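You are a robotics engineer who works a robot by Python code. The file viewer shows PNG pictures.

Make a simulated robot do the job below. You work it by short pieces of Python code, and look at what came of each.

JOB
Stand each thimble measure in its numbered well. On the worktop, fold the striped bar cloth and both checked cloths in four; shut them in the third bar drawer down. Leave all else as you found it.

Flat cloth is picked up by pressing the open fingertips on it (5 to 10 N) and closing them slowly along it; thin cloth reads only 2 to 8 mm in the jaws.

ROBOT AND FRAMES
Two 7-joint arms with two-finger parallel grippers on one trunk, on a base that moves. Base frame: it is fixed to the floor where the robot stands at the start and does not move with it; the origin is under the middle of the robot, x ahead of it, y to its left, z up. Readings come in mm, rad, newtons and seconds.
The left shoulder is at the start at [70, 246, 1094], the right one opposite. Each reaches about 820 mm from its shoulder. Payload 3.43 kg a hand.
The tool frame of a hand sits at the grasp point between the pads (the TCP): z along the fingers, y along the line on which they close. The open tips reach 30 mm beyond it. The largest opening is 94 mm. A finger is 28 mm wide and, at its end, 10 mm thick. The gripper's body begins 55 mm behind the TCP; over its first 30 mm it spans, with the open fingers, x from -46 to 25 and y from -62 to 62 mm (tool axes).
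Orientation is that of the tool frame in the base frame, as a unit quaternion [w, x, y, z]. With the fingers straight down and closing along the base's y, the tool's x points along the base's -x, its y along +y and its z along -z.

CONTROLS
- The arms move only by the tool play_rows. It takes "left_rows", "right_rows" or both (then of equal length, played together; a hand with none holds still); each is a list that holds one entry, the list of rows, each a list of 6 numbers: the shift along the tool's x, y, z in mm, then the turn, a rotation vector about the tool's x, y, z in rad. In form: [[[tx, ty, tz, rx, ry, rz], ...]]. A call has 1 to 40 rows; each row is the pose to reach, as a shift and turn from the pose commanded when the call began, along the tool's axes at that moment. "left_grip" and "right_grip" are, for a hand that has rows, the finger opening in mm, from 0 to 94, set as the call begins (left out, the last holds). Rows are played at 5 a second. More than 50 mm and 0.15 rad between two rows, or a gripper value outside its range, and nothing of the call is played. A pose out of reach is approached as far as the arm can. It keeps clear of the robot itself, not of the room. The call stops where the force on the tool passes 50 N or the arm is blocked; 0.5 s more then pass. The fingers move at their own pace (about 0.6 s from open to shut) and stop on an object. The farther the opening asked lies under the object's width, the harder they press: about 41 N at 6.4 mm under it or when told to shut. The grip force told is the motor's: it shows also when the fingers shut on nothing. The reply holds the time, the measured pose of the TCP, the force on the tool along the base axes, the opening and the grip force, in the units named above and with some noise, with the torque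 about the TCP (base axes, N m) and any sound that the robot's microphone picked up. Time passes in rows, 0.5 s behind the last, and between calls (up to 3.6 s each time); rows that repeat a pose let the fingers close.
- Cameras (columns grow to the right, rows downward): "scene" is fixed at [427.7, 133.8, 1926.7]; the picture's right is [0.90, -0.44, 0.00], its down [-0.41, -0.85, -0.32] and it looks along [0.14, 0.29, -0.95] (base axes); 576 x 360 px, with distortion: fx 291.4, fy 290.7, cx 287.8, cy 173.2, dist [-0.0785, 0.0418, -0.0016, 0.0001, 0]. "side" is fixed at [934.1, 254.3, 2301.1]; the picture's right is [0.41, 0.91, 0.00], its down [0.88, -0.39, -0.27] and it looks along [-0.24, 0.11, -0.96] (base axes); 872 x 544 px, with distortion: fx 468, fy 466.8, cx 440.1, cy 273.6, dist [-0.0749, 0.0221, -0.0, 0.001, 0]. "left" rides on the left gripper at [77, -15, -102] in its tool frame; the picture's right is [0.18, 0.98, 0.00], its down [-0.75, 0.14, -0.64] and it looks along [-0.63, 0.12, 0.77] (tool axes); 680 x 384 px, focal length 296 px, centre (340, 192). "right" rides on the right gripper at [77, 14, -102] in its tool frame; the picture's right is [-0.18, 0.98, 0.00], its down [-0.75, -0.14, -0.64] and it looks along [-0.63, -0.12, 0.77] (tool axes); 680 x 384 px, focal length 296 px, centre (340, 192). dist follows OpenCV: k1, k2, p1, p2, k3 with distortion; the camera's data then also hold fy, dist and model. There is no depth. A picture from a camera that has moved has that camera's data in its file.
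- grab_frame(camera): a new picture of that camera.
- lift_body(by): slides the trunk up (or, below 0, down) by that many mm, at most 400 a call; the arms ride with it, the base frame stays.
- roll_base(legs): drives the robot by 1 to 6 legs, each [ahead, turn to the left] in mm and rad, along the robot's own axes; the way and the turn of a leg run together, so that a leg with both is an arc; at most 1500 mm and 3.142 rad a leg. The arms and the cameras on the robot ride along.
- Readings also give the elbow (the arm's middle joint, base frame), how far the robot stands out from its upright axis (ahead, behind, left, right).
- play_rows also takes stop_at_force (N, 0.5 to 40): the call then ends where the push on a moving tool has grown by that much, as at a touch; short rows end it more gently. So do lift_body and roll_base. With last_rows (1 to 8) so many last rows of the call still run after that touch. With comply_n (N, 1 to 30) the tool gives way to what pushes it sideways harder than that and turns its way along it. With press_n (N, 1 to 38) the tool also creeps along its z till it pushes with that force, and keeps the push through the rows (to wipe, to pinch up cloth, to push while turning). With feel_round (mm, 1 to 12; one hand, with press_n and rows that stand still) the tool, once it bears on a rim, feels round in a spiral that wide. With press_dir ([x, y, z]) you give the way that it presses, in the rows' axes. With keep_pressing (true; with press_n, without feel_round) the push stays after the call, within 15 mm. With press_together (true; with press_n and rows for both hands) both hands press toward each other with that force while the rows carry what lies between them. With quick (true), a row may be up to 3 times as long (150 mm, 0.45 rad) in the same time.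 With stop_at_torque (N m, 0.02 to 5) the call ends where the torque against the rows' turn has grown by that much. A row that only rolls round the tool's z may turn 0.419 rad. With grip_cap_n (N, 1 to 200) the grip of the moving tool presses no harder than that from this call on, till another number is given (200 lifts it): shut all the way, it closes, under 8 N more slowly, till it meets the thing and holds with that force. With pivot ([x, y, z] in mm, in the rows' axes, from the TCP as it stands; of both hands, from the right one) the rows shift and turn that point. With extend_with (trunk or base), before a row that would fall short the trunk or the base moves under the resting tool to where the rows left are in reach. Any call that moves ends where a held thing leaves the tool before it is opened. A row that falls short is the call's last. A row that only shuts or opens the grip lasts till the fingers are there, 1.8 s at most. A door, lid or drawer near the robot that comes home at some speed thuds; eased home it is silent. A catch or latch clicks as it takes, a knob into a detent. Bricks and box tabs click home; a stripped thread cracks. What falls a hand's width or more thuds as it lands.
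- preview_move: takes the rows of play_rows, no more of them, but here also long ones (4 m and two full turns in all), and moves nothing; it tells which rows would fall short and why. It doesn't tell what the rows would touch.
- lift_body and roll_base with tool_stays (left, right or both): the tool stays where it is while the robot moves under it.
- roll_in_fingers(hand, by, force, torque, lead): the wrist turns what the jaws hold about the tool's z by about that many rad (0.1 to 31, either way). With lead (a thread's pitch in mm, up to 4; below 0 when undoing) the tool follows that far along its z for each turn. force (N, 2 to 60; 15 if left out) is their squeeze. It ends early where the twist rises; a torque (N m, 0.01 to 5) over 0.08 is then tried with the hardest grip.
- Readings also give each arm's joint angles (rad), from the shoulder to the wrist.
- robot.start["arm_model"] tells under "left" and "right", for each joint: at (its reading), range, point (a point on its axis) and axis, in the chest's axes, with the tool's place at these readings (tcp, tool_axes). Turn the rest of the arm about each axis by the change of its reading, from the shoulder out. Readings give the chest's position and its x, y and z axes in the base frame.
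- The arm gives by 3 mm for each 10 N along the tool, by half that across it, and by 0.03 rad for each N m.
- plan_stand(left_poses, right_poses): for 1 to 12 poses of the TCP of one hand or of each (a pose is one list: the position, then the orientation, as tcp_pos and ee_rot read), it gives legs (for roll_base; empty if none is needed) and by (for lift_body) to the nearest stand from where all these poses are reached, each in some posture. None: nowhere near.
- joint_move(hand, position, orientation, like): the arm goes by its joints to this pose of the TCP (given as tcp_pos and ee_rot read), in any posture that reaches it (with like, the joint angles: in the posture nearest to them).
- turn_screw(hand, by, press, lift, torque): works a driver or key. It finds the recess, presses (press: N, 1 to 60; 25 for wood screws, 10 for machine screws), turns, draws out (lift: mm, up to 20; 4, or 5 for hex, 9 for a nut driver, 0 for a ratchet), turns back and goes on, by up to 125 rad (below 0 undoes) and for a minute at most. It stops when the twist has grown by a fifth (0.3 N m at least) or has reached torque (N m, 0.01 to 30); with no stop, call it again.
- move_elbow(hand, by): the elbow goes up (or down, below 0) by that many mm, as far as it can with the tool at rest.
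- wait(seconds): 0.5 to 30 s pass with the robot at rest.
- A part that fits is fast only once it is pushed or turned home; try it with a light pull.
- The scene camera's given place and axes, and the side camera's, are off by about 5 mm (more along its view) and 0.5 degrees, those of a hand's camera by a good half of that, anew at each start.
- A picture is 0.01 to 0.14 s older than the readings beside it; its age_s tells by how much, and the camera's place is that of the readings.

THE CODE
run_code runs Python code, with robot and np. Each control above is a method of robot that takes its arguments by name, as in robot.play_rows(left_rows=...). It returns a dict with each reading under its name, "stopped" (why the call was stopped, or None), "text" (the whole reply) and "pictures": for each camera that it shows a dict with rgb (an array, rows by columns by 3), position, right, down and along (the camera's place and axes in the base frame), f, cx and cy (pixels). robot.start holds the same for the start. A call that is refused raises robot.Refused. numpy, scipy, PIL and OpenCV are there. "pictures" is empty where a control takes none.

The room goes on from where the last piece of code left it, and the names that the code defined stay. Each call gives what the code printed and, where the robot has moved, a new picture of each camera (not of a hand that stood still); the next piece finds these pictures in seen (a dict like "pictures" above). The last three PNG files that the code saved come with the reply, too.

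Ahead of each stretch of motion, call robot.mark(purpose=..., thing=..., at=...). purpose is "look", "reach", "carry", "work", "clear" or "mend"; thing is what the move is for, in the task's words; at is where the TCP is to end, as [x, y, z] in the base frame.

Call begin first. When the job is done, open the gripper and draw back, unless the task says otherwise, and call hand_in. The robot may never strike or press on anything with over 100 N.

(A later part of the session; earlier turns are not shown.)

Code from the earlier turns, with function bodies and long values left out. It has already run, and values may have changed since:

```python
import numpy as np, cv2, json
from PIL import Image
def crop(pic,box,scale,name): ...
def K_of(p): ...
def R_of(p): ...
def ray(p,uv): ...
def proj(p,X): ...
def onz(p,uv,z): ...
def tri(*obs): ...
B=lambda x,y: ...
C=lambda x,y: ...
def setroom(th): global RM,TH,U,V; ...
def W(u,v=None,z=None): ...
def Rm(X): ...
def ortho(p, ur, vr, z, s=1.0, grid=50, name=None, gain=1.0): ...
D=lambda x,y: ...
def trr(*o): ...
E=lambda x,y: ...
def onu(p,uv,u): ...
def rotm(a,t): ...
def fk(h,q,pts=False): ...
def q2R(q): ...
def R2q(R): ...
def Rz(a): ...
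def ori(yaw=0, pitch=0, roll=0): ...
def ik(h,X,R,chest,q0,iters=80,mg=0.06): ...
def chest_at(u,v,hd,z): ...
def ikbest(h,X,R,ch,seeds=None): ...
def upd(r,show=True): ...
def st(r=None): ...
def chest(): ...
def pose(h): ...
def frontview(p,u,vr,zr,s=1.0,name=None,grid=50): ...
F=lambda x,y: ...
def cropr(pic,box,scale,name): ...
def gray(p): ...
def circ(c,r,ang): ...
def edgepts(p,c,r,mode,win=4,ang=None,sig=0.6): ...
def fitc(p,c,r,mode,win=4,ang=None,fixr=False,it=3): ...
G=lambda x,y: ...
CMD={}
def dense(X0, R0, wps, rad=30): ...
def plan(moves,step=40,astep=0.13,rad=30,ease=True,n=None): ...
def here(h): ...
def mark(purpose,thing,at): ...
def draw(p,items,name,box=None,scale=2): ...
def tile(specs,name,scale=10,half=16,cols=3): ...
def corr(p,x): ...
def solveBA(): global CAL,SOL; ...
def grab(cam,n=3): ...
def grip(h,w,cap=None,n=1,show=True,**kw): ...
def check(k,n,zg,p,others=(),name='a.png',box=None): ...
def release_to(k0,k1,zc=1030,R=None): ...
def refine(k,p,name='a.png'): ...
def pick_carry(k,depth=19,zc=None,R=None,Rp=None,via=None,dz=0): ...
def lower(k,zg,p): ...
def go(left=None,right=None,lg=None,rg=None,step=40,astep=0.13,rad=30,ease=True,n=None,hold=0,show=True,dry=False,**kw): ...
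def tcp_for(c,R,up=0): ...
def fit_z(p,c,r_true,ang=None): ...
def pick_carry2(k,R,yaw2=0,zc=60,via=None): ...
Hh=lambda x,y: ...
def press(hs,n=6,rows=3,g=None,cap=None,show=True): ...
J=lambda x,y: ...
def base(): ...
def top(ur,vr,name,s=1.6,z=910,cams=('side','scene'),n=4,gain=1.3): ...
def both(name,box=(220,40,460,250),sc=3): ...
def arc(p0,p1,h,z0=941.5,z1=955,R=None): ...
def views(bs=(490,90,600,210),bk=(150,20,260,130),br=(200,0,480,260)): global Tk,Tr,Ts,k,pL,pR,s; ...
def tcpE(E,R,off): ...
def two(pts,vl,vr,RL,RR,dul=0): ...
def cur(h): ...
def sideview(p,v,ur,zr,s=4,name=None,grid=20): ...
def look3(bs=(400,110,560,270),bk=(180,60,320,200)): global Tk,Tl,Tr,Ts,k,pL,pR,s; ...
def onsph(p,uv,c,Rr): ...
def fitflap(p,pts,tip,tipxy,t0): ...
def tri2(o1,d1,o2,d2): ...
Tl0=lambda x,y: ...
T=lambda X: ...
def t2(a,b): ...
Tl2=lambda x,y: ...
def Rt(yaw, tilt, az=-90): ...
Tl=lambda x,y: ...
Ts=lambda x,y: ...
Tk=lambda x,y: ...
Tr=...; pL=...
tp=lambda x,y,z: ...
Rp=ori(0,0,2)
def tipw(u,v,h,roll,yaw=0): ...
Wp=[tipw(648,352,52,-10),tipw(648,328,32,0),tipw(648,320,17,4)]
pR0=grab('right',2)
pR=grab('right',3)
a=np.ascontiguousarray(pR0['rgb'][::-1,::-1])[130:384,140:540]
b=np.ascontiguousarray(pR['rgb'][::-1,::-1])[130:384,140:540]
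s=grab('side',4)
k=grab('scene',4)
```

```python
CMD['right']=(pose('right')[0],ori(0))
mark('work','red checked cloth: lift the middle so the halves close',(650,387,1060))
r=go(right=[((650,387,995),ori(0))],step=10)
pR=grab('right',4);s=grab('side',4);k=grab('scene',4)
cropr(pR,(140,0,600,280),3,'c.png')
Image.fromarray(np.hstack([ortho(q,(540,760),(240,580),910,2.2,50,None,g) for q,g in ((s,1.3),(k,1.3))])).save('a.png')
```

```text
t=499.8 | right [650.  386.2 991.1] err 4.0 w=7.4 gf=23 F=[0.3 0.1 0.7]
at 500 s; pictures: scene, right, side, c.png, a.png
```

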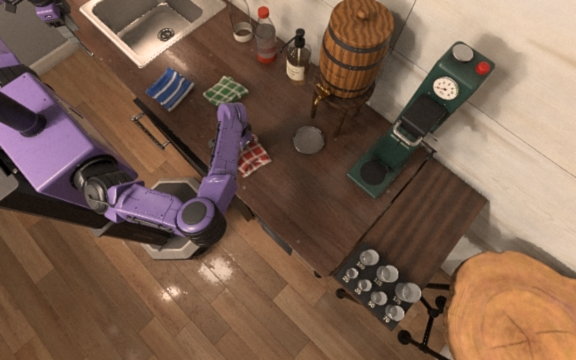

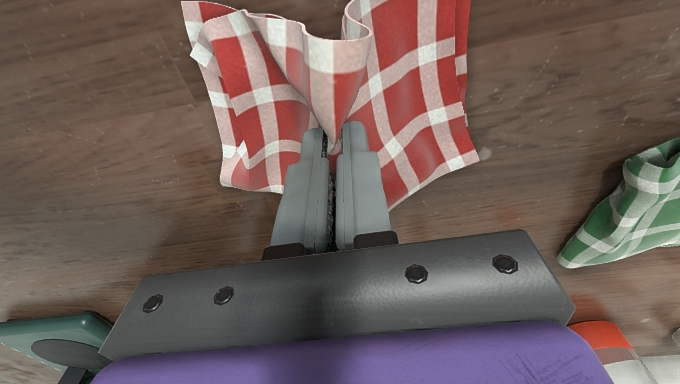

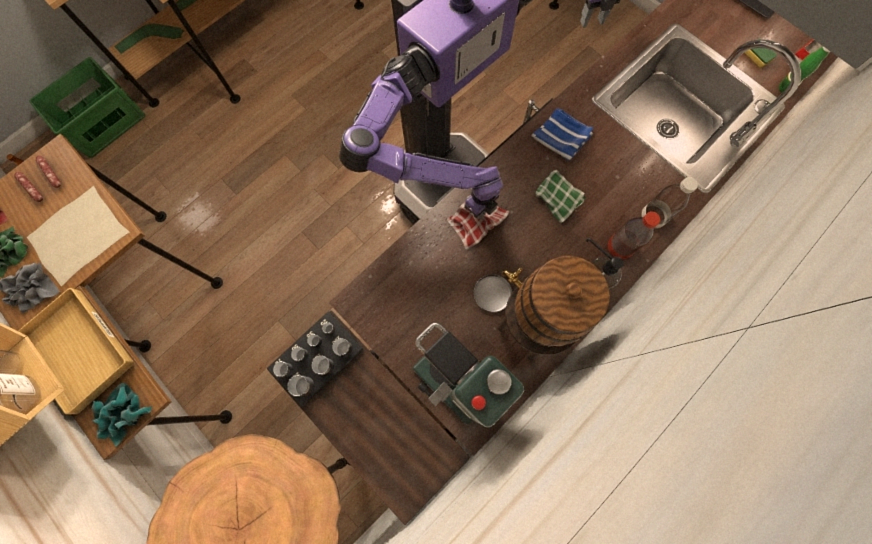

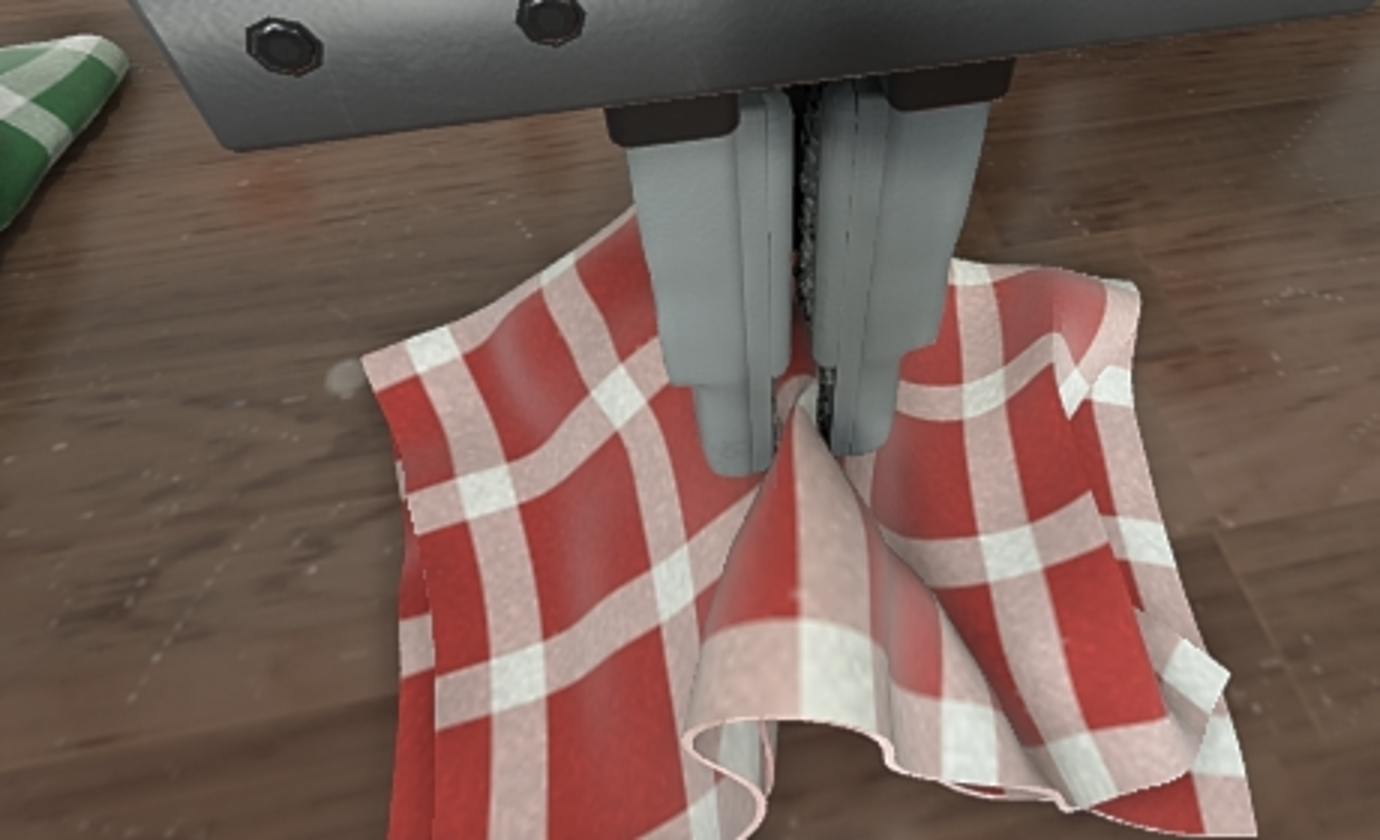

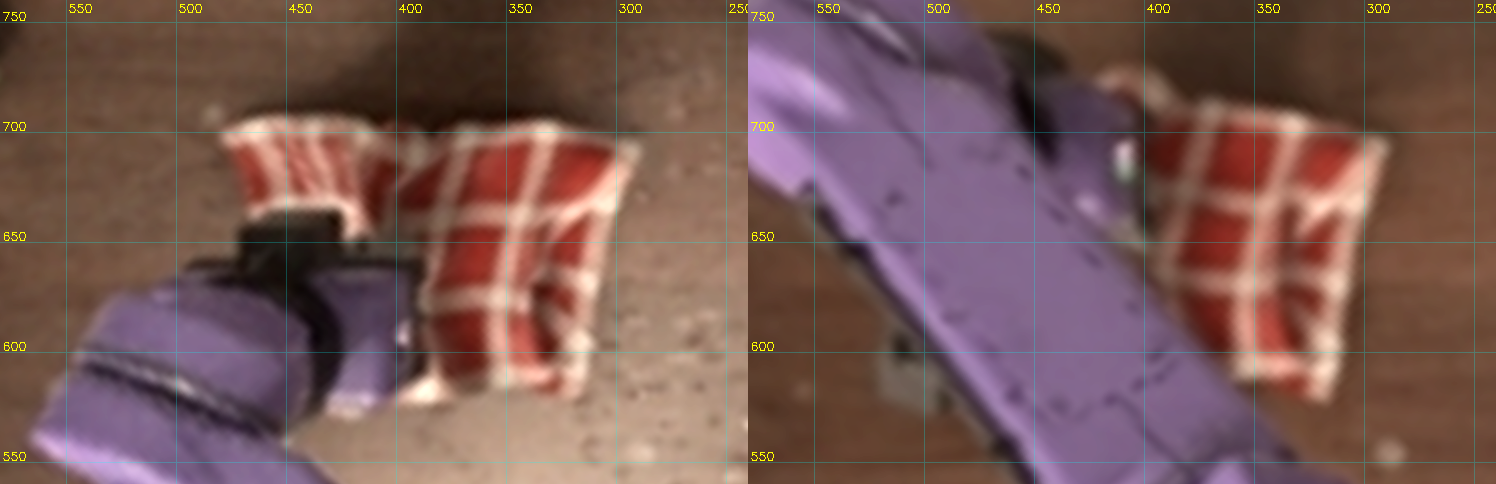

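```python
r=go(right=[((650,387,1072),ori(0))],step=10)
look3(bs=(440,150,550,260),bk=(190,100,300,200))
```

```text
t=502.1 | right [ 649.9  386.1 1068.9] err 3.2 w=7.4 gf=24 F=[-0.2 -0.2  0.3]
at 503 s; pictures: scene, right, side, a.png, b.png, c.png
```

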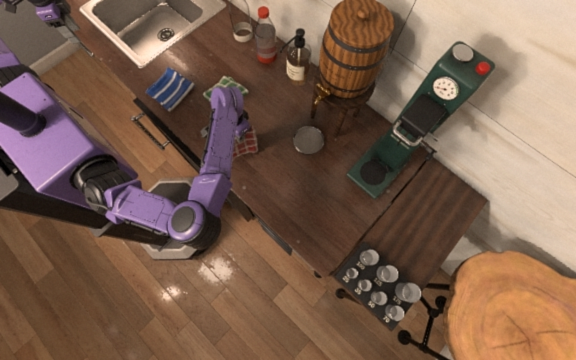

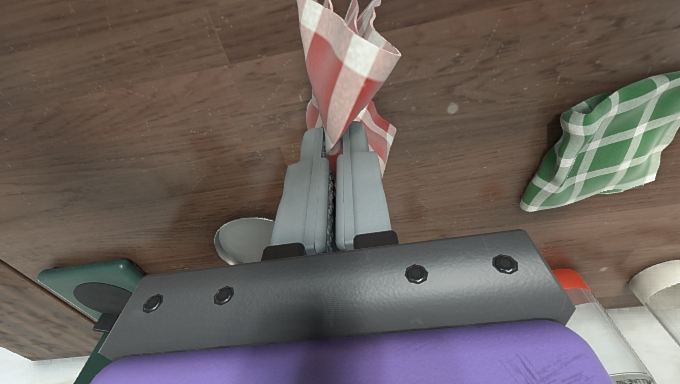

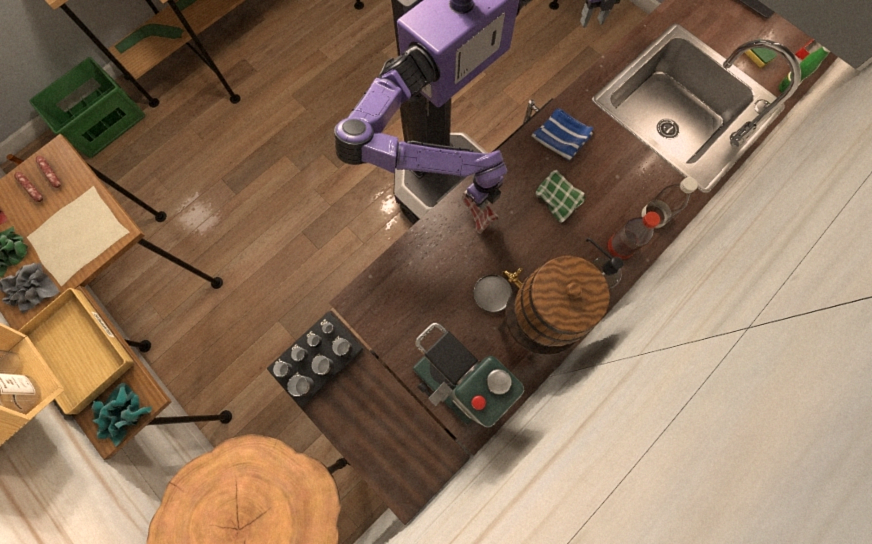

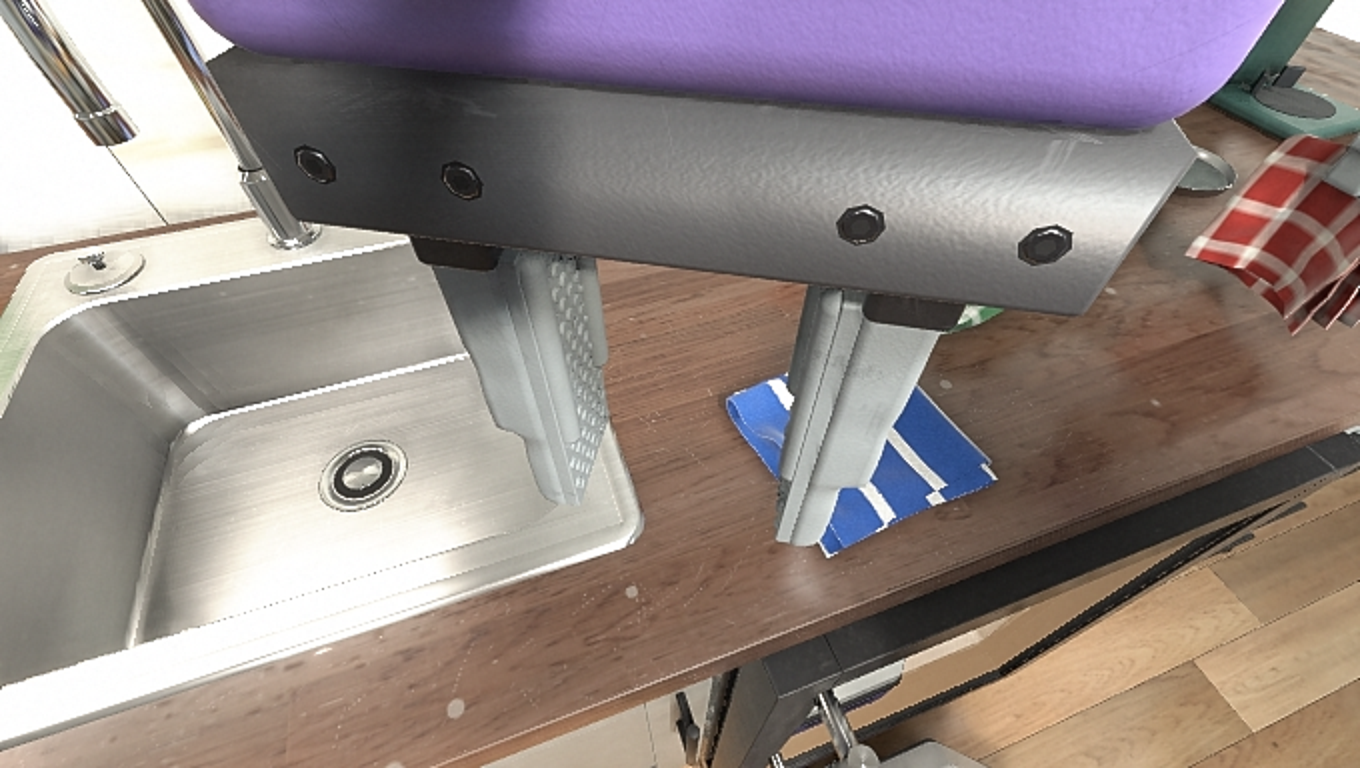

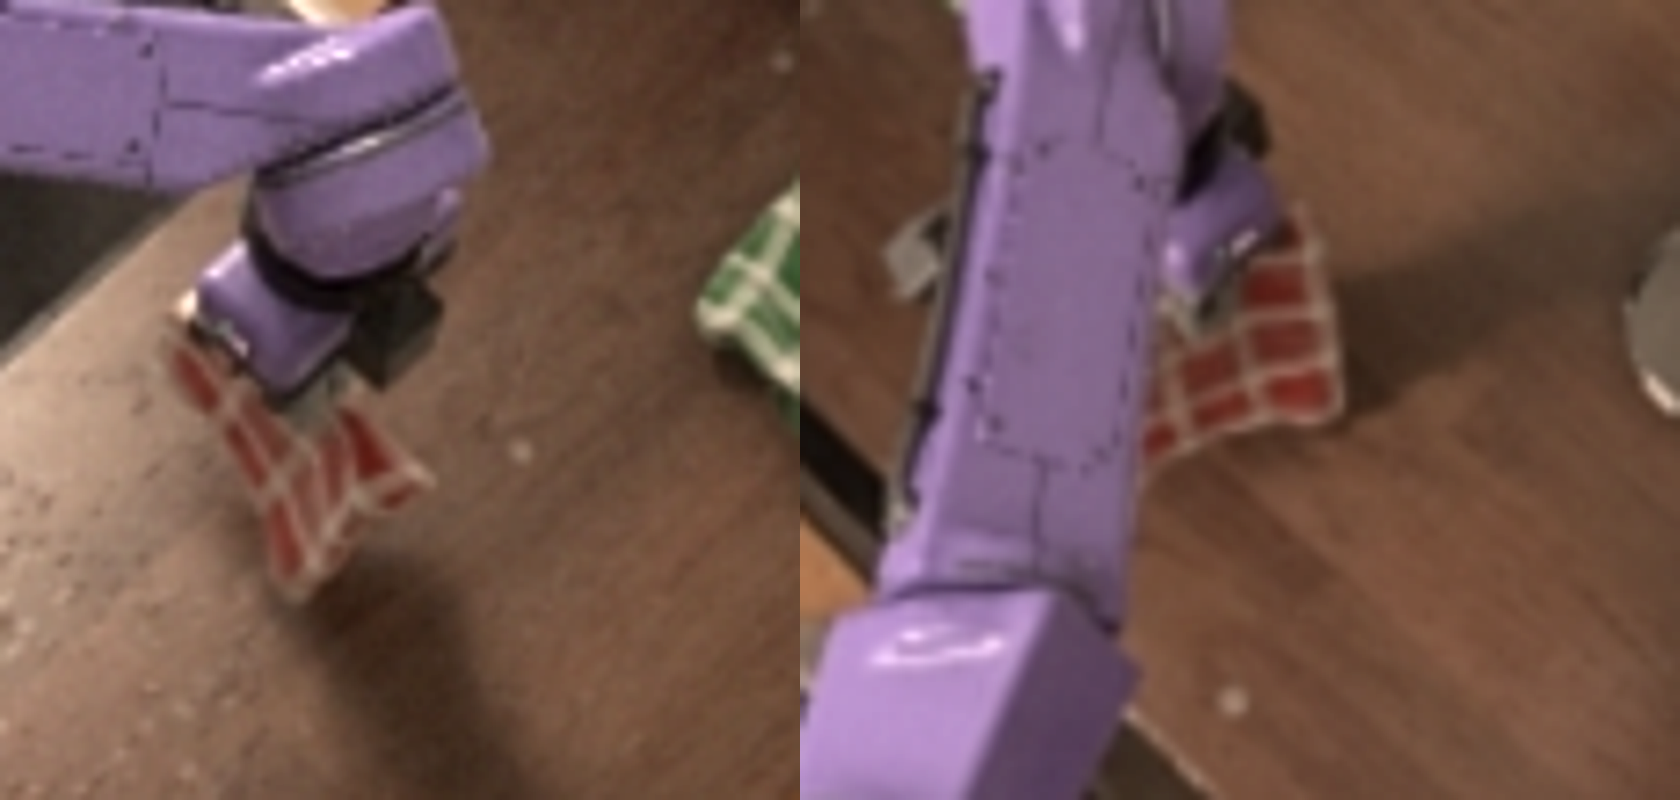

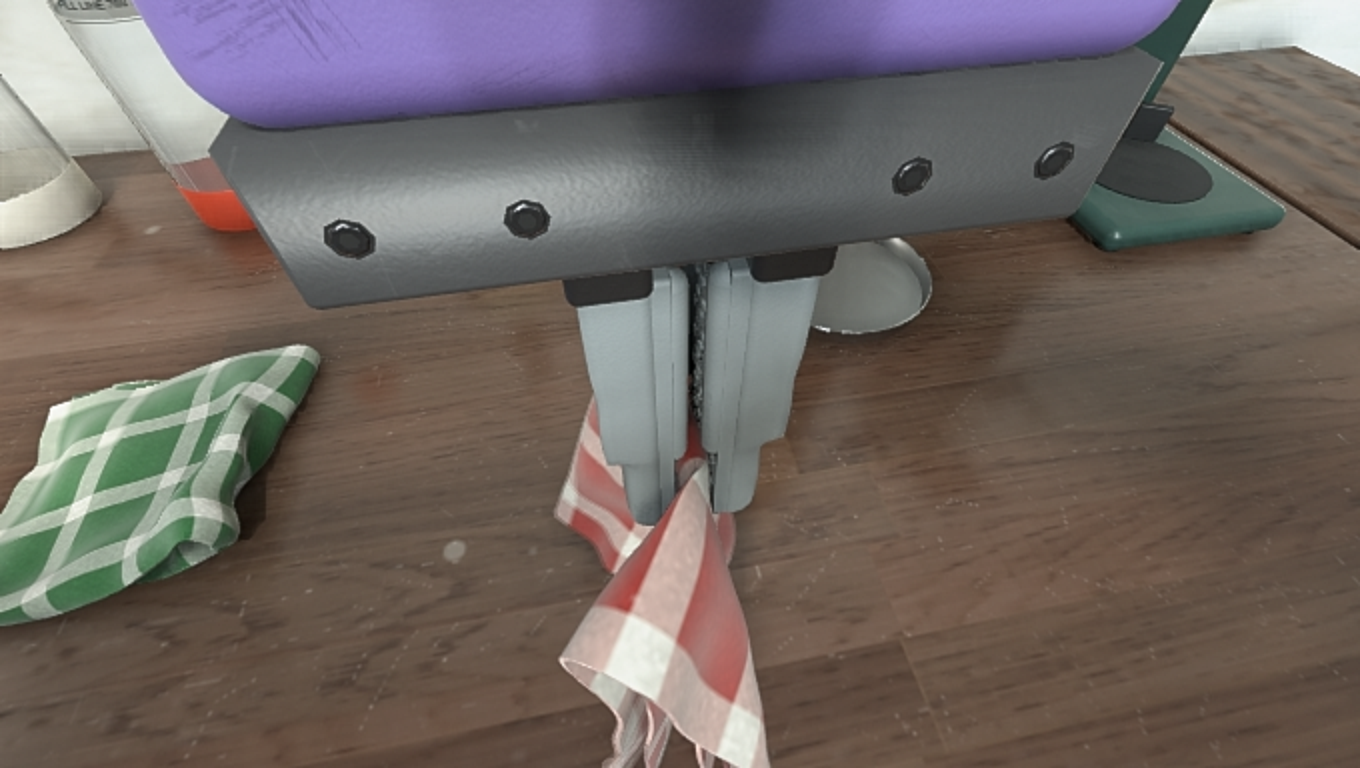

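```python
print('right far',trr((s,Ts(295,600)),(k,Tk(1335,418))))
print('left far',trr((s,Ts(432,478)),(pR,Tr(556,512)),(pL,Tl(1187,257))))
print('spine near',trr((s,Ts(178,310)),(pR,Tr(562,660))))
pL=grab('left',6)
cropr(pL,(0,200,110,330),8,'a.png')
print('near low a',trr((s,Ts(165,345)),(pL,Tl(1293,336))),trr((s,Ts(165,345)),(pL,Tl(1328,328))))
sideview(k,375,(560,740),(900,1070),5,'b.png');sideview(pL,395,(560,740),(900,1070),5,'c.png');
```

```text
right far (array([684.9, 361.3, 900.8]), [3.2, 3.2])
left far (array([695.2, 430.7, 947.1]), [0.8, 0.9, 1.3])
spine near (array([ 599.2,  397. , 1042.4]), [23.2, 23.2])
near low a (array([580.4, 402.6, 931.8]), [13.0, 13.0]) (array([577.3, 395.1, 946.7]), [5.4, 5.4])
at 504 s; pictures: a.png, b.png, c.png
```

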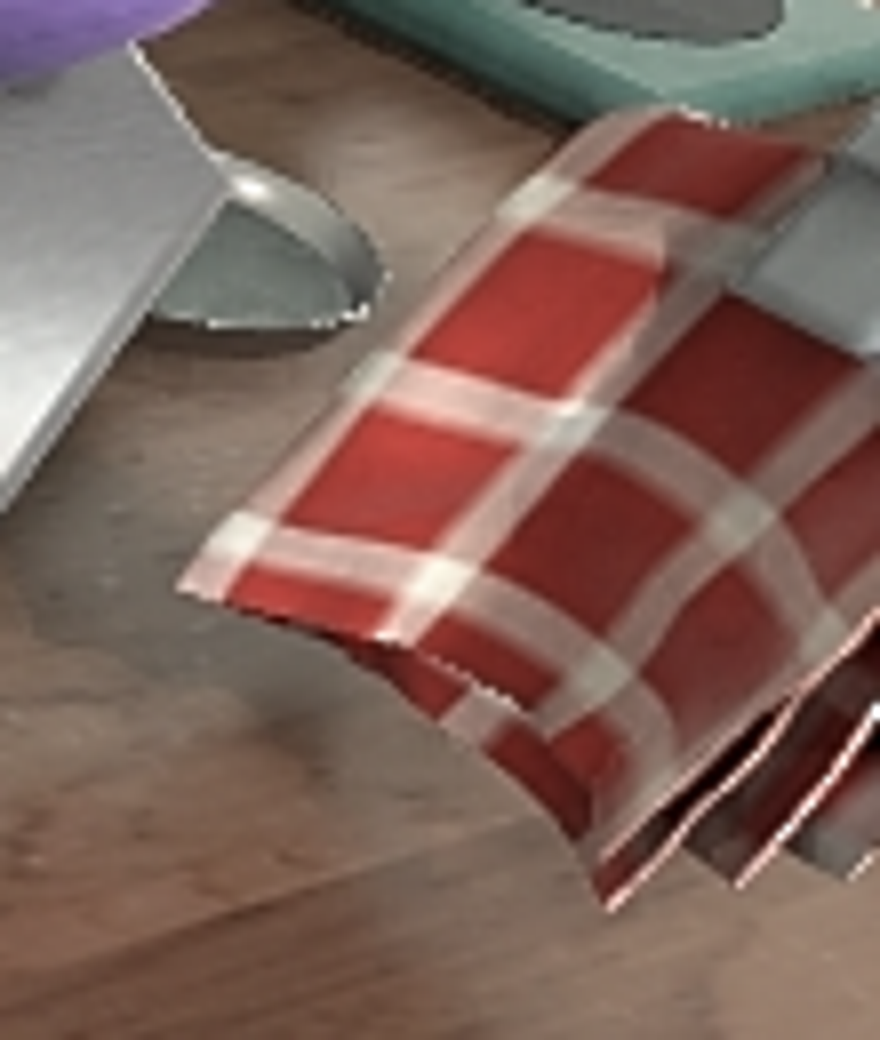

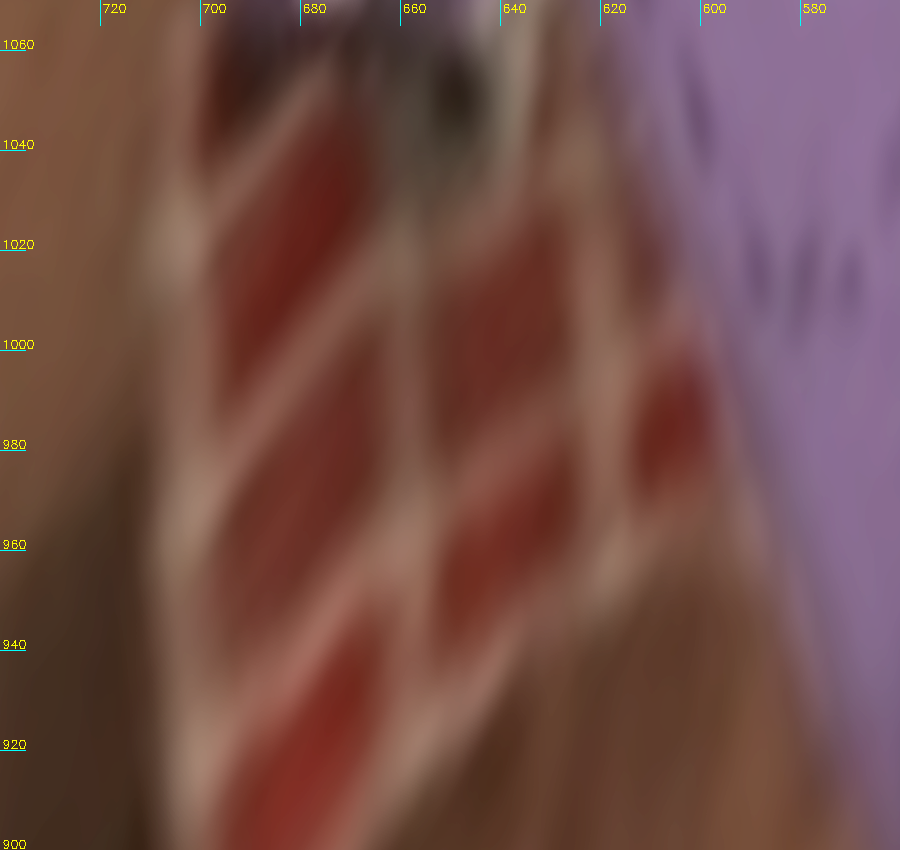

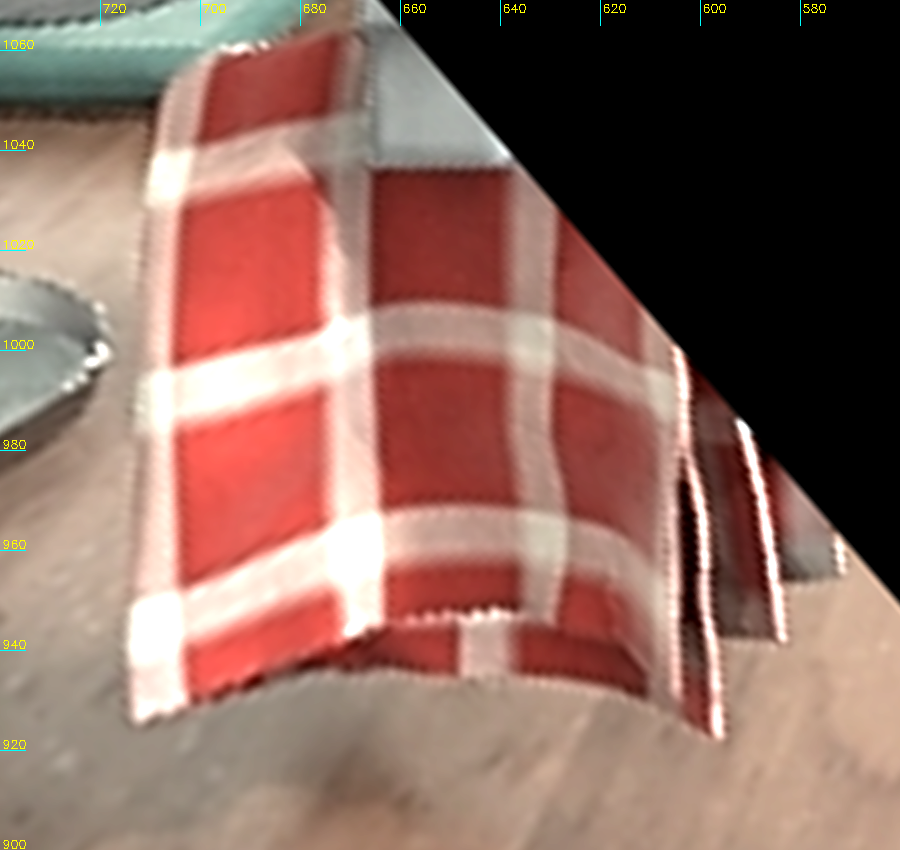

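```python
CMD.pop('right',None)
Wp=[tipw(650,378,113,4),tipw(650,330,103,15),tipw(650,290,72,28),tipw(650,258,36,38),tipw(650,218,18,42)]
r=go(right=Wp,step=12,dry=True)
if 'every row' in r['text']:
    mark('work','red checked cloth: lay it down folded in four',Wp[-1][0])
    r=go(right=Wp,step=12)
    look3(bs=(410,180,520,290),bk=(210,110,320,210))
```

```text
every row is in reach
t=508.5 | right [649.8 197.2 947.4] err 0.7 w=3.5 gf=25 F=[-0.   0.2  1.3]
at 509 s; pictures: scene, right, side, a.png, b.png, c.png
```

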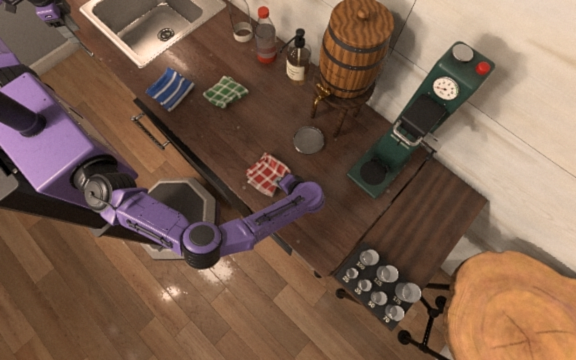

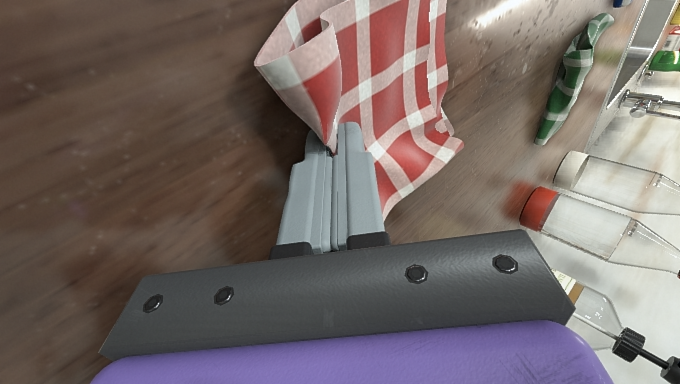

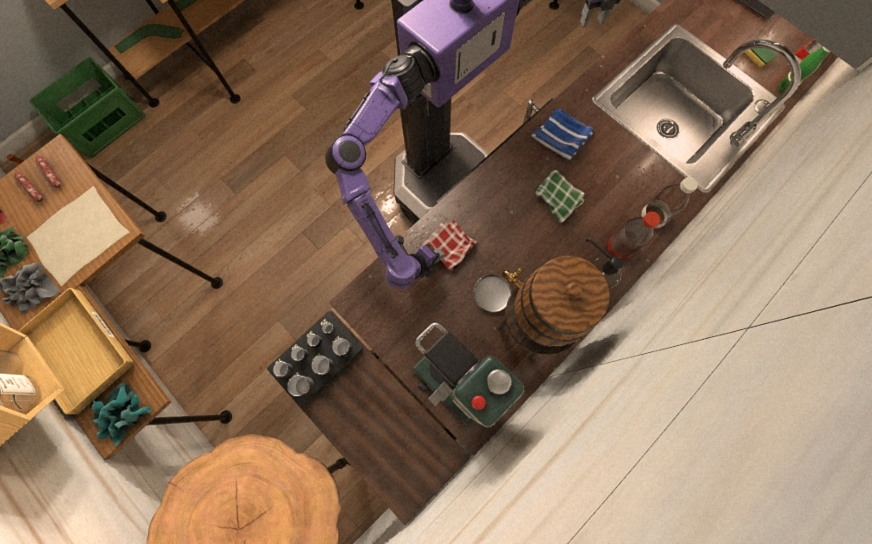

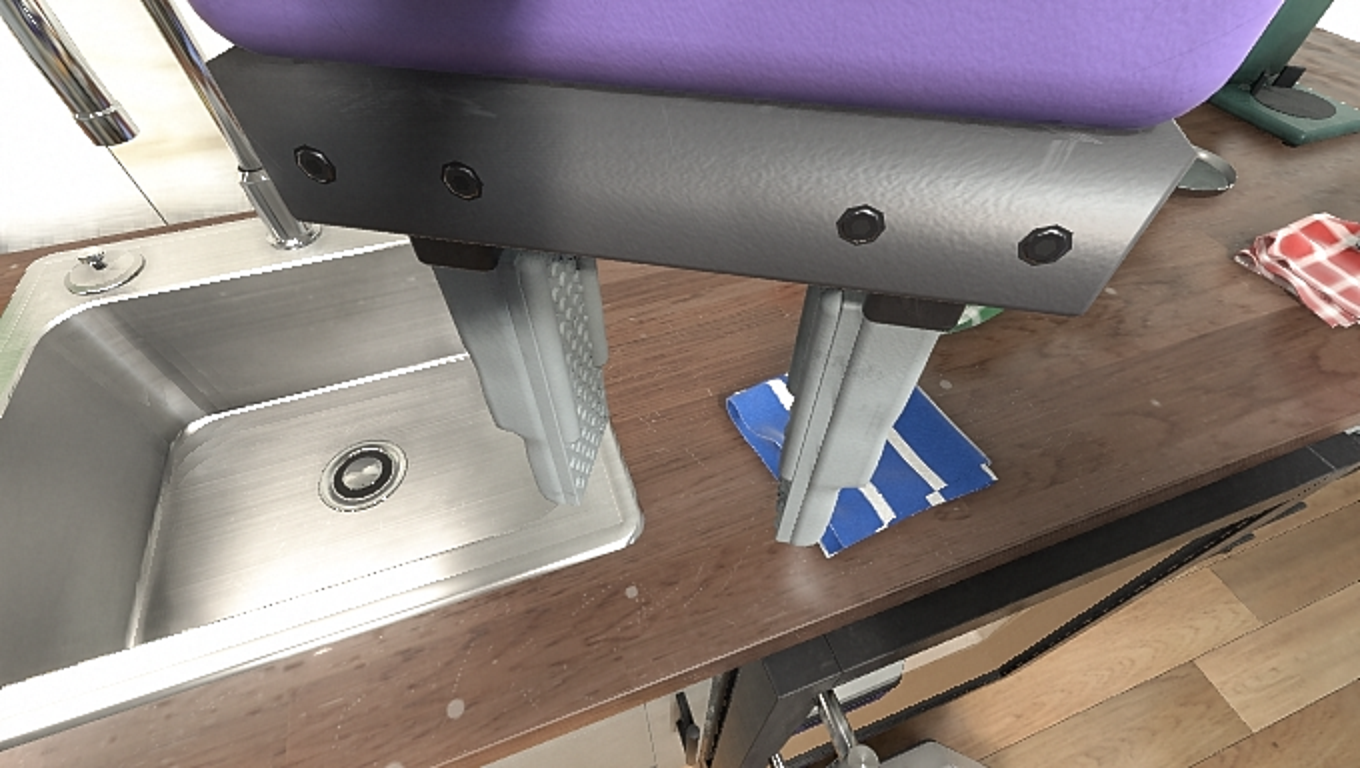

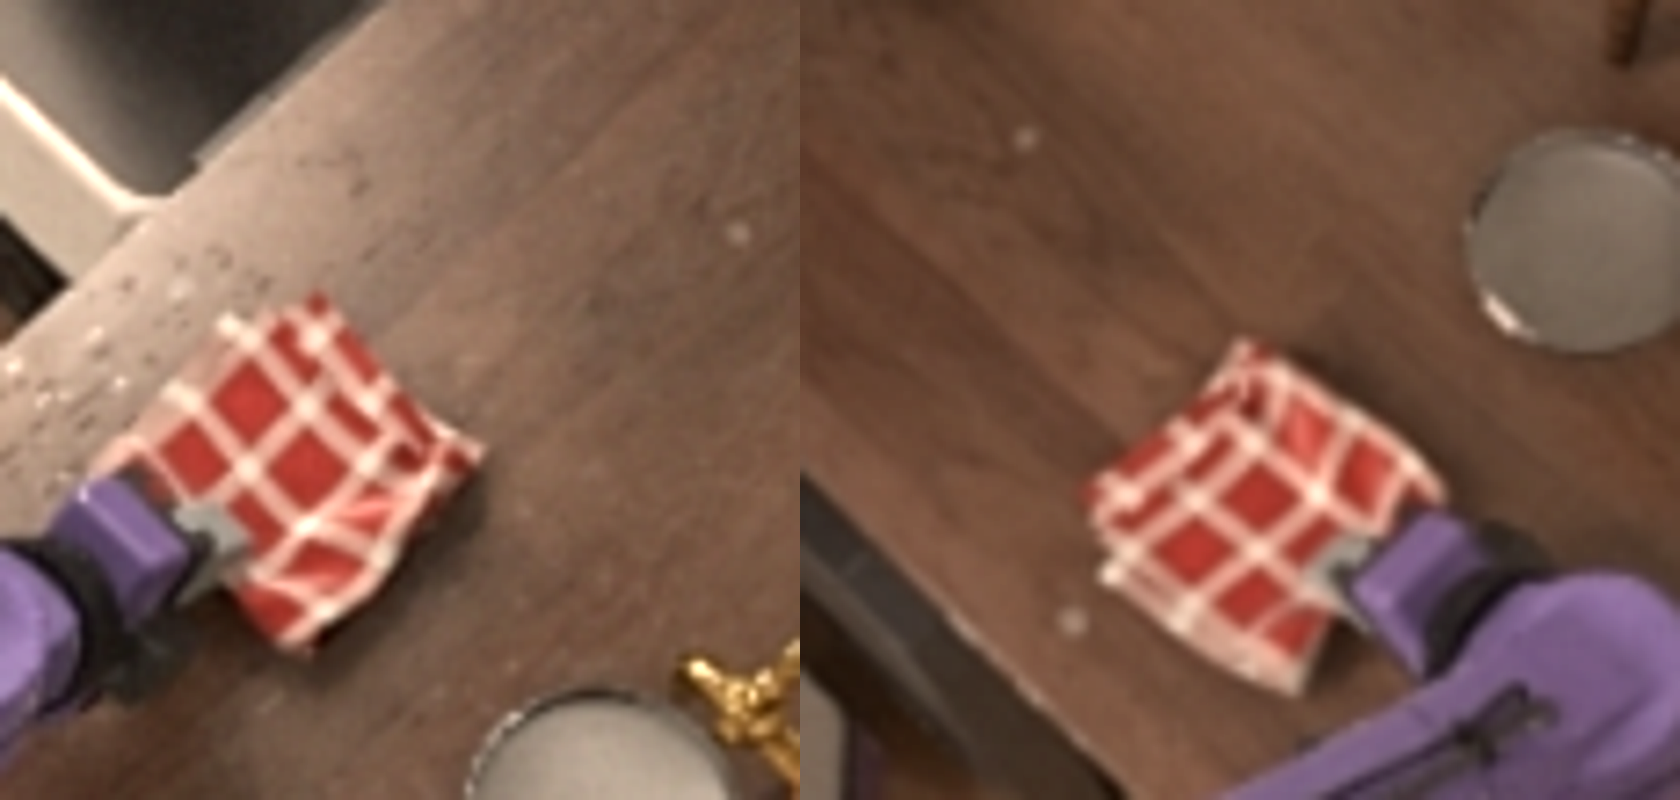

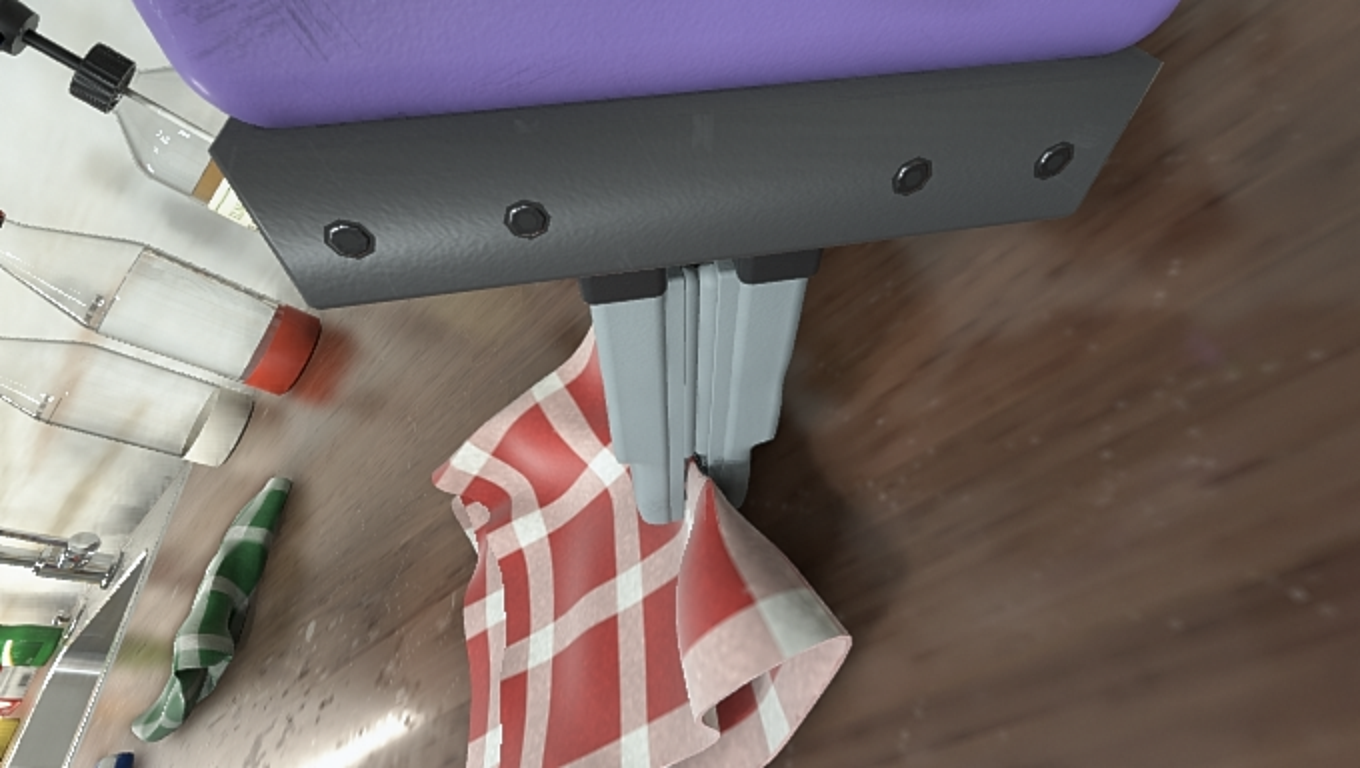

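```python
mark('clear','red checked cloth: let go',(640,170,1060))
grip('right',22,n=1)
p=here('right')
r=go(right=[(p+np.array([0,-22,28]),ori(0,0,42)),((625,185,1040),ori(0,0,15))],step=20)
pR=grab('right',4);s=grab('side',6);k=grab('scene',6)
cropr(pR,(200,0,680,280),3,'c.png')
Image.fromarray(np.hstack([ortho(q,(540,760),(150,390),915,2.6,50,None,g) for q,g in ((s,1.3),(k,1.3),(pR,1))])).save('a.png')
```

```text
grip right t=509.1 None [649.8 197.1 947.3] 22.4 0.0 [-0.1  0.5  1.7]
t=511.1 | right [ 624.6  184.6 1039. ] err 1.2 w=22.4 gf=0 F=[-0.4 -0.2  0.8]
at 511 s; pictures: scene, right, side, c.png, a.png
```

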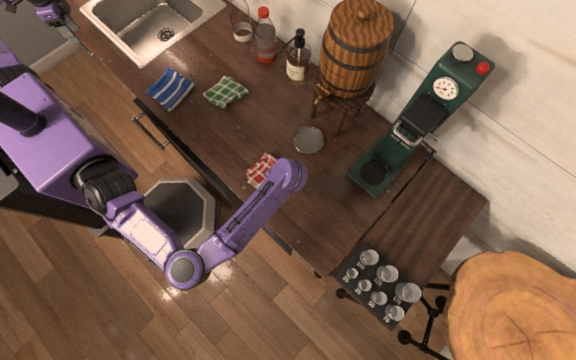

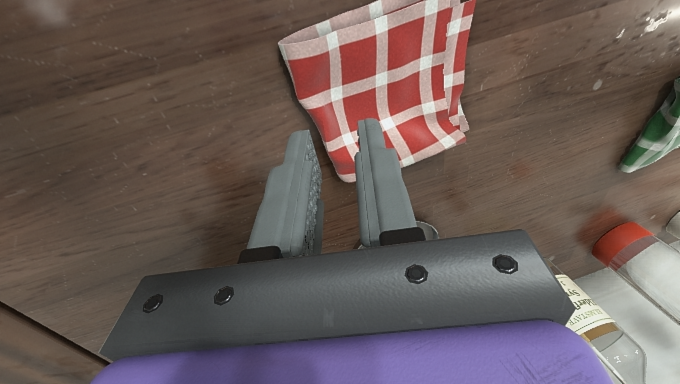

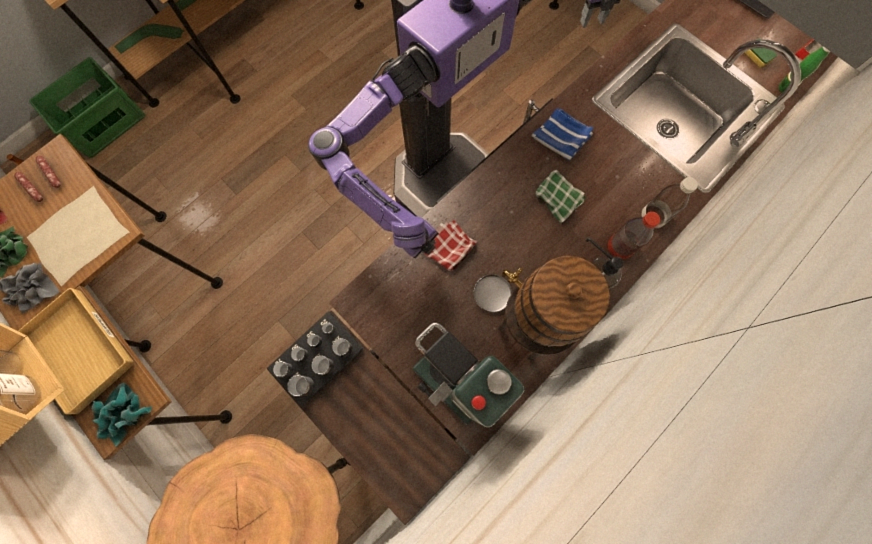

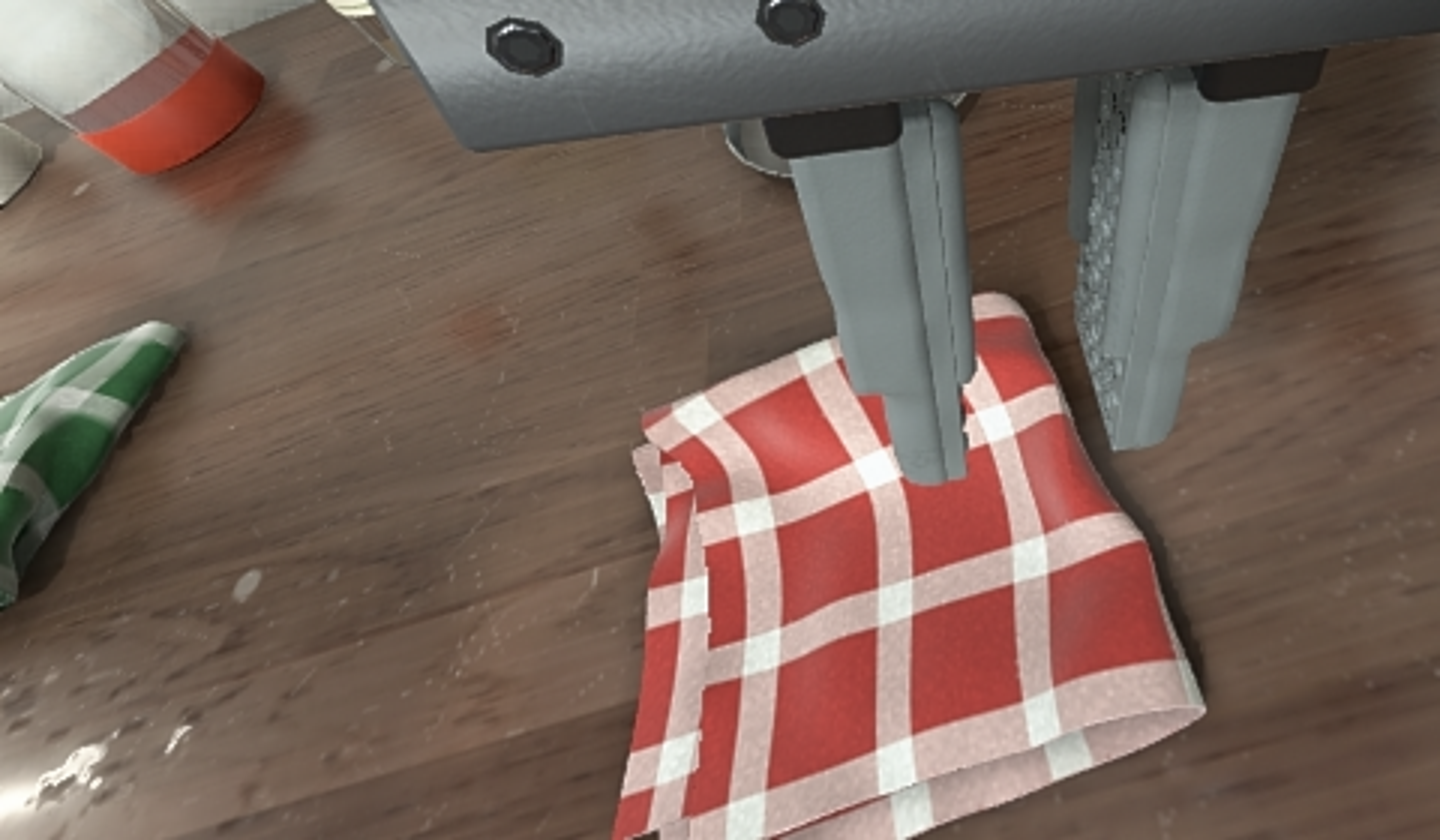

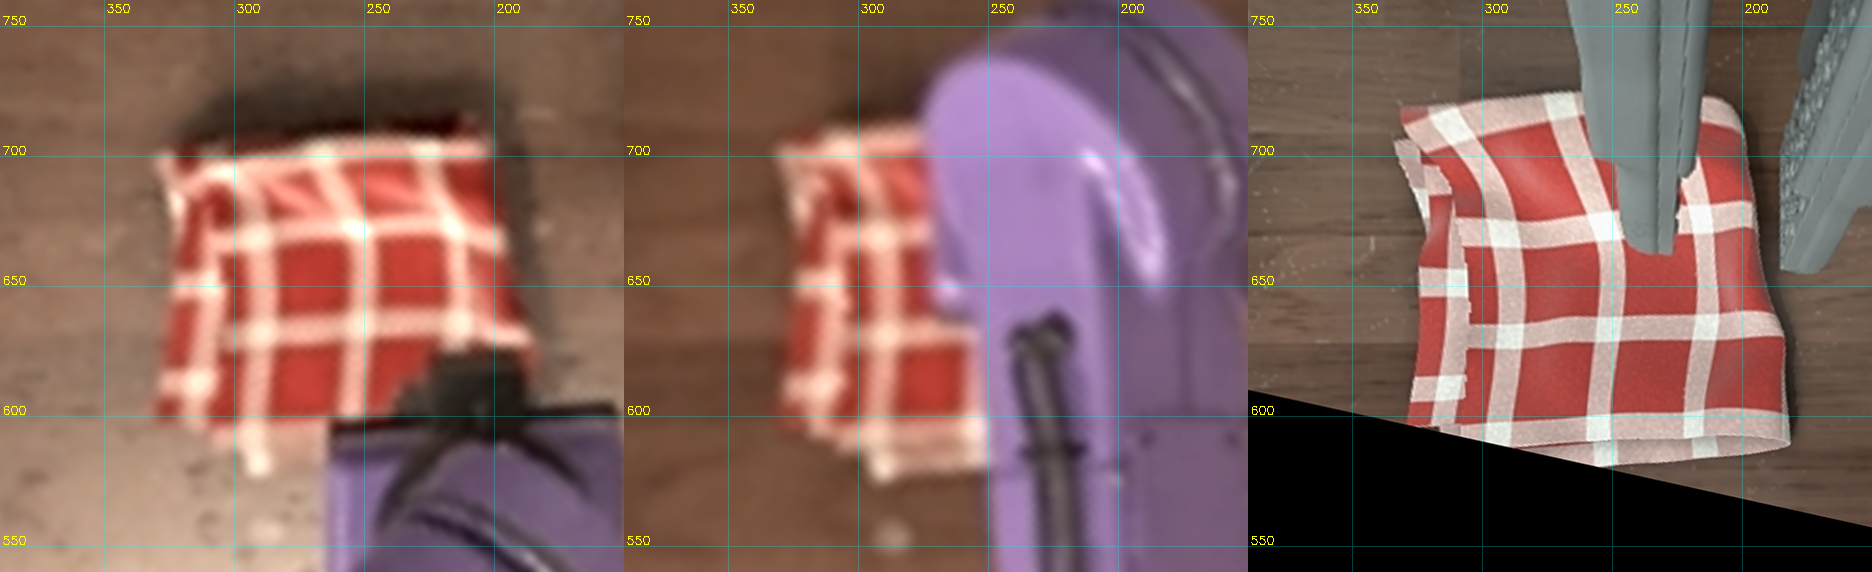

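```python
mark('reach','red checked cloth: fingertips on it, to slide it to the edge',(646,255,946))
r=go(right=[((640,245,1000),ori(0)),((646,255,975),ori(0)),((646,255,954),ori(0))],rg=60,step=25)
press(['right'],4,4)
pA=grab('right',3)
mark('work','red checked cloth: slide it to the front edge',(536,255,945))
p=here('right')
r=go(right=[(p+np.array([-55,0,0]),ori(0))],step=9,press_n=4)
pR=grab('right',3);s=grab('side',6);k=grab('scene',6)
Image.fromarray(np.hstack([ortho(pA,(555,735),(160,350),915,4,25),ortho(pR,(500,680),(160,350),915,4,25)])).save('a.png')
Image.fromarray(np.hstack([ortho(q,(480,700),(150,390),915,2.6,50,None,g) for q,g in ((s,1.3),(k,1.3))])).save('b.png')
```

```text
t=512.8 | right [645.6 254.7 953.3] err 0.8 w=60.5 gf=0 F=[-0.  -0.1  1.6] 
press right t=513.9 None [646.1 254.8 951.5] w 60.5 gf 0.1 F [-0.3 -0.7  1.2]
t=516.0 | right [590.9 255.1 946.9] err 4.6 w=60.5 gf=0 F=[-0.  -0.1  1.3]
at 516 s; pictures: scene, right, side, a.png, b.png
```

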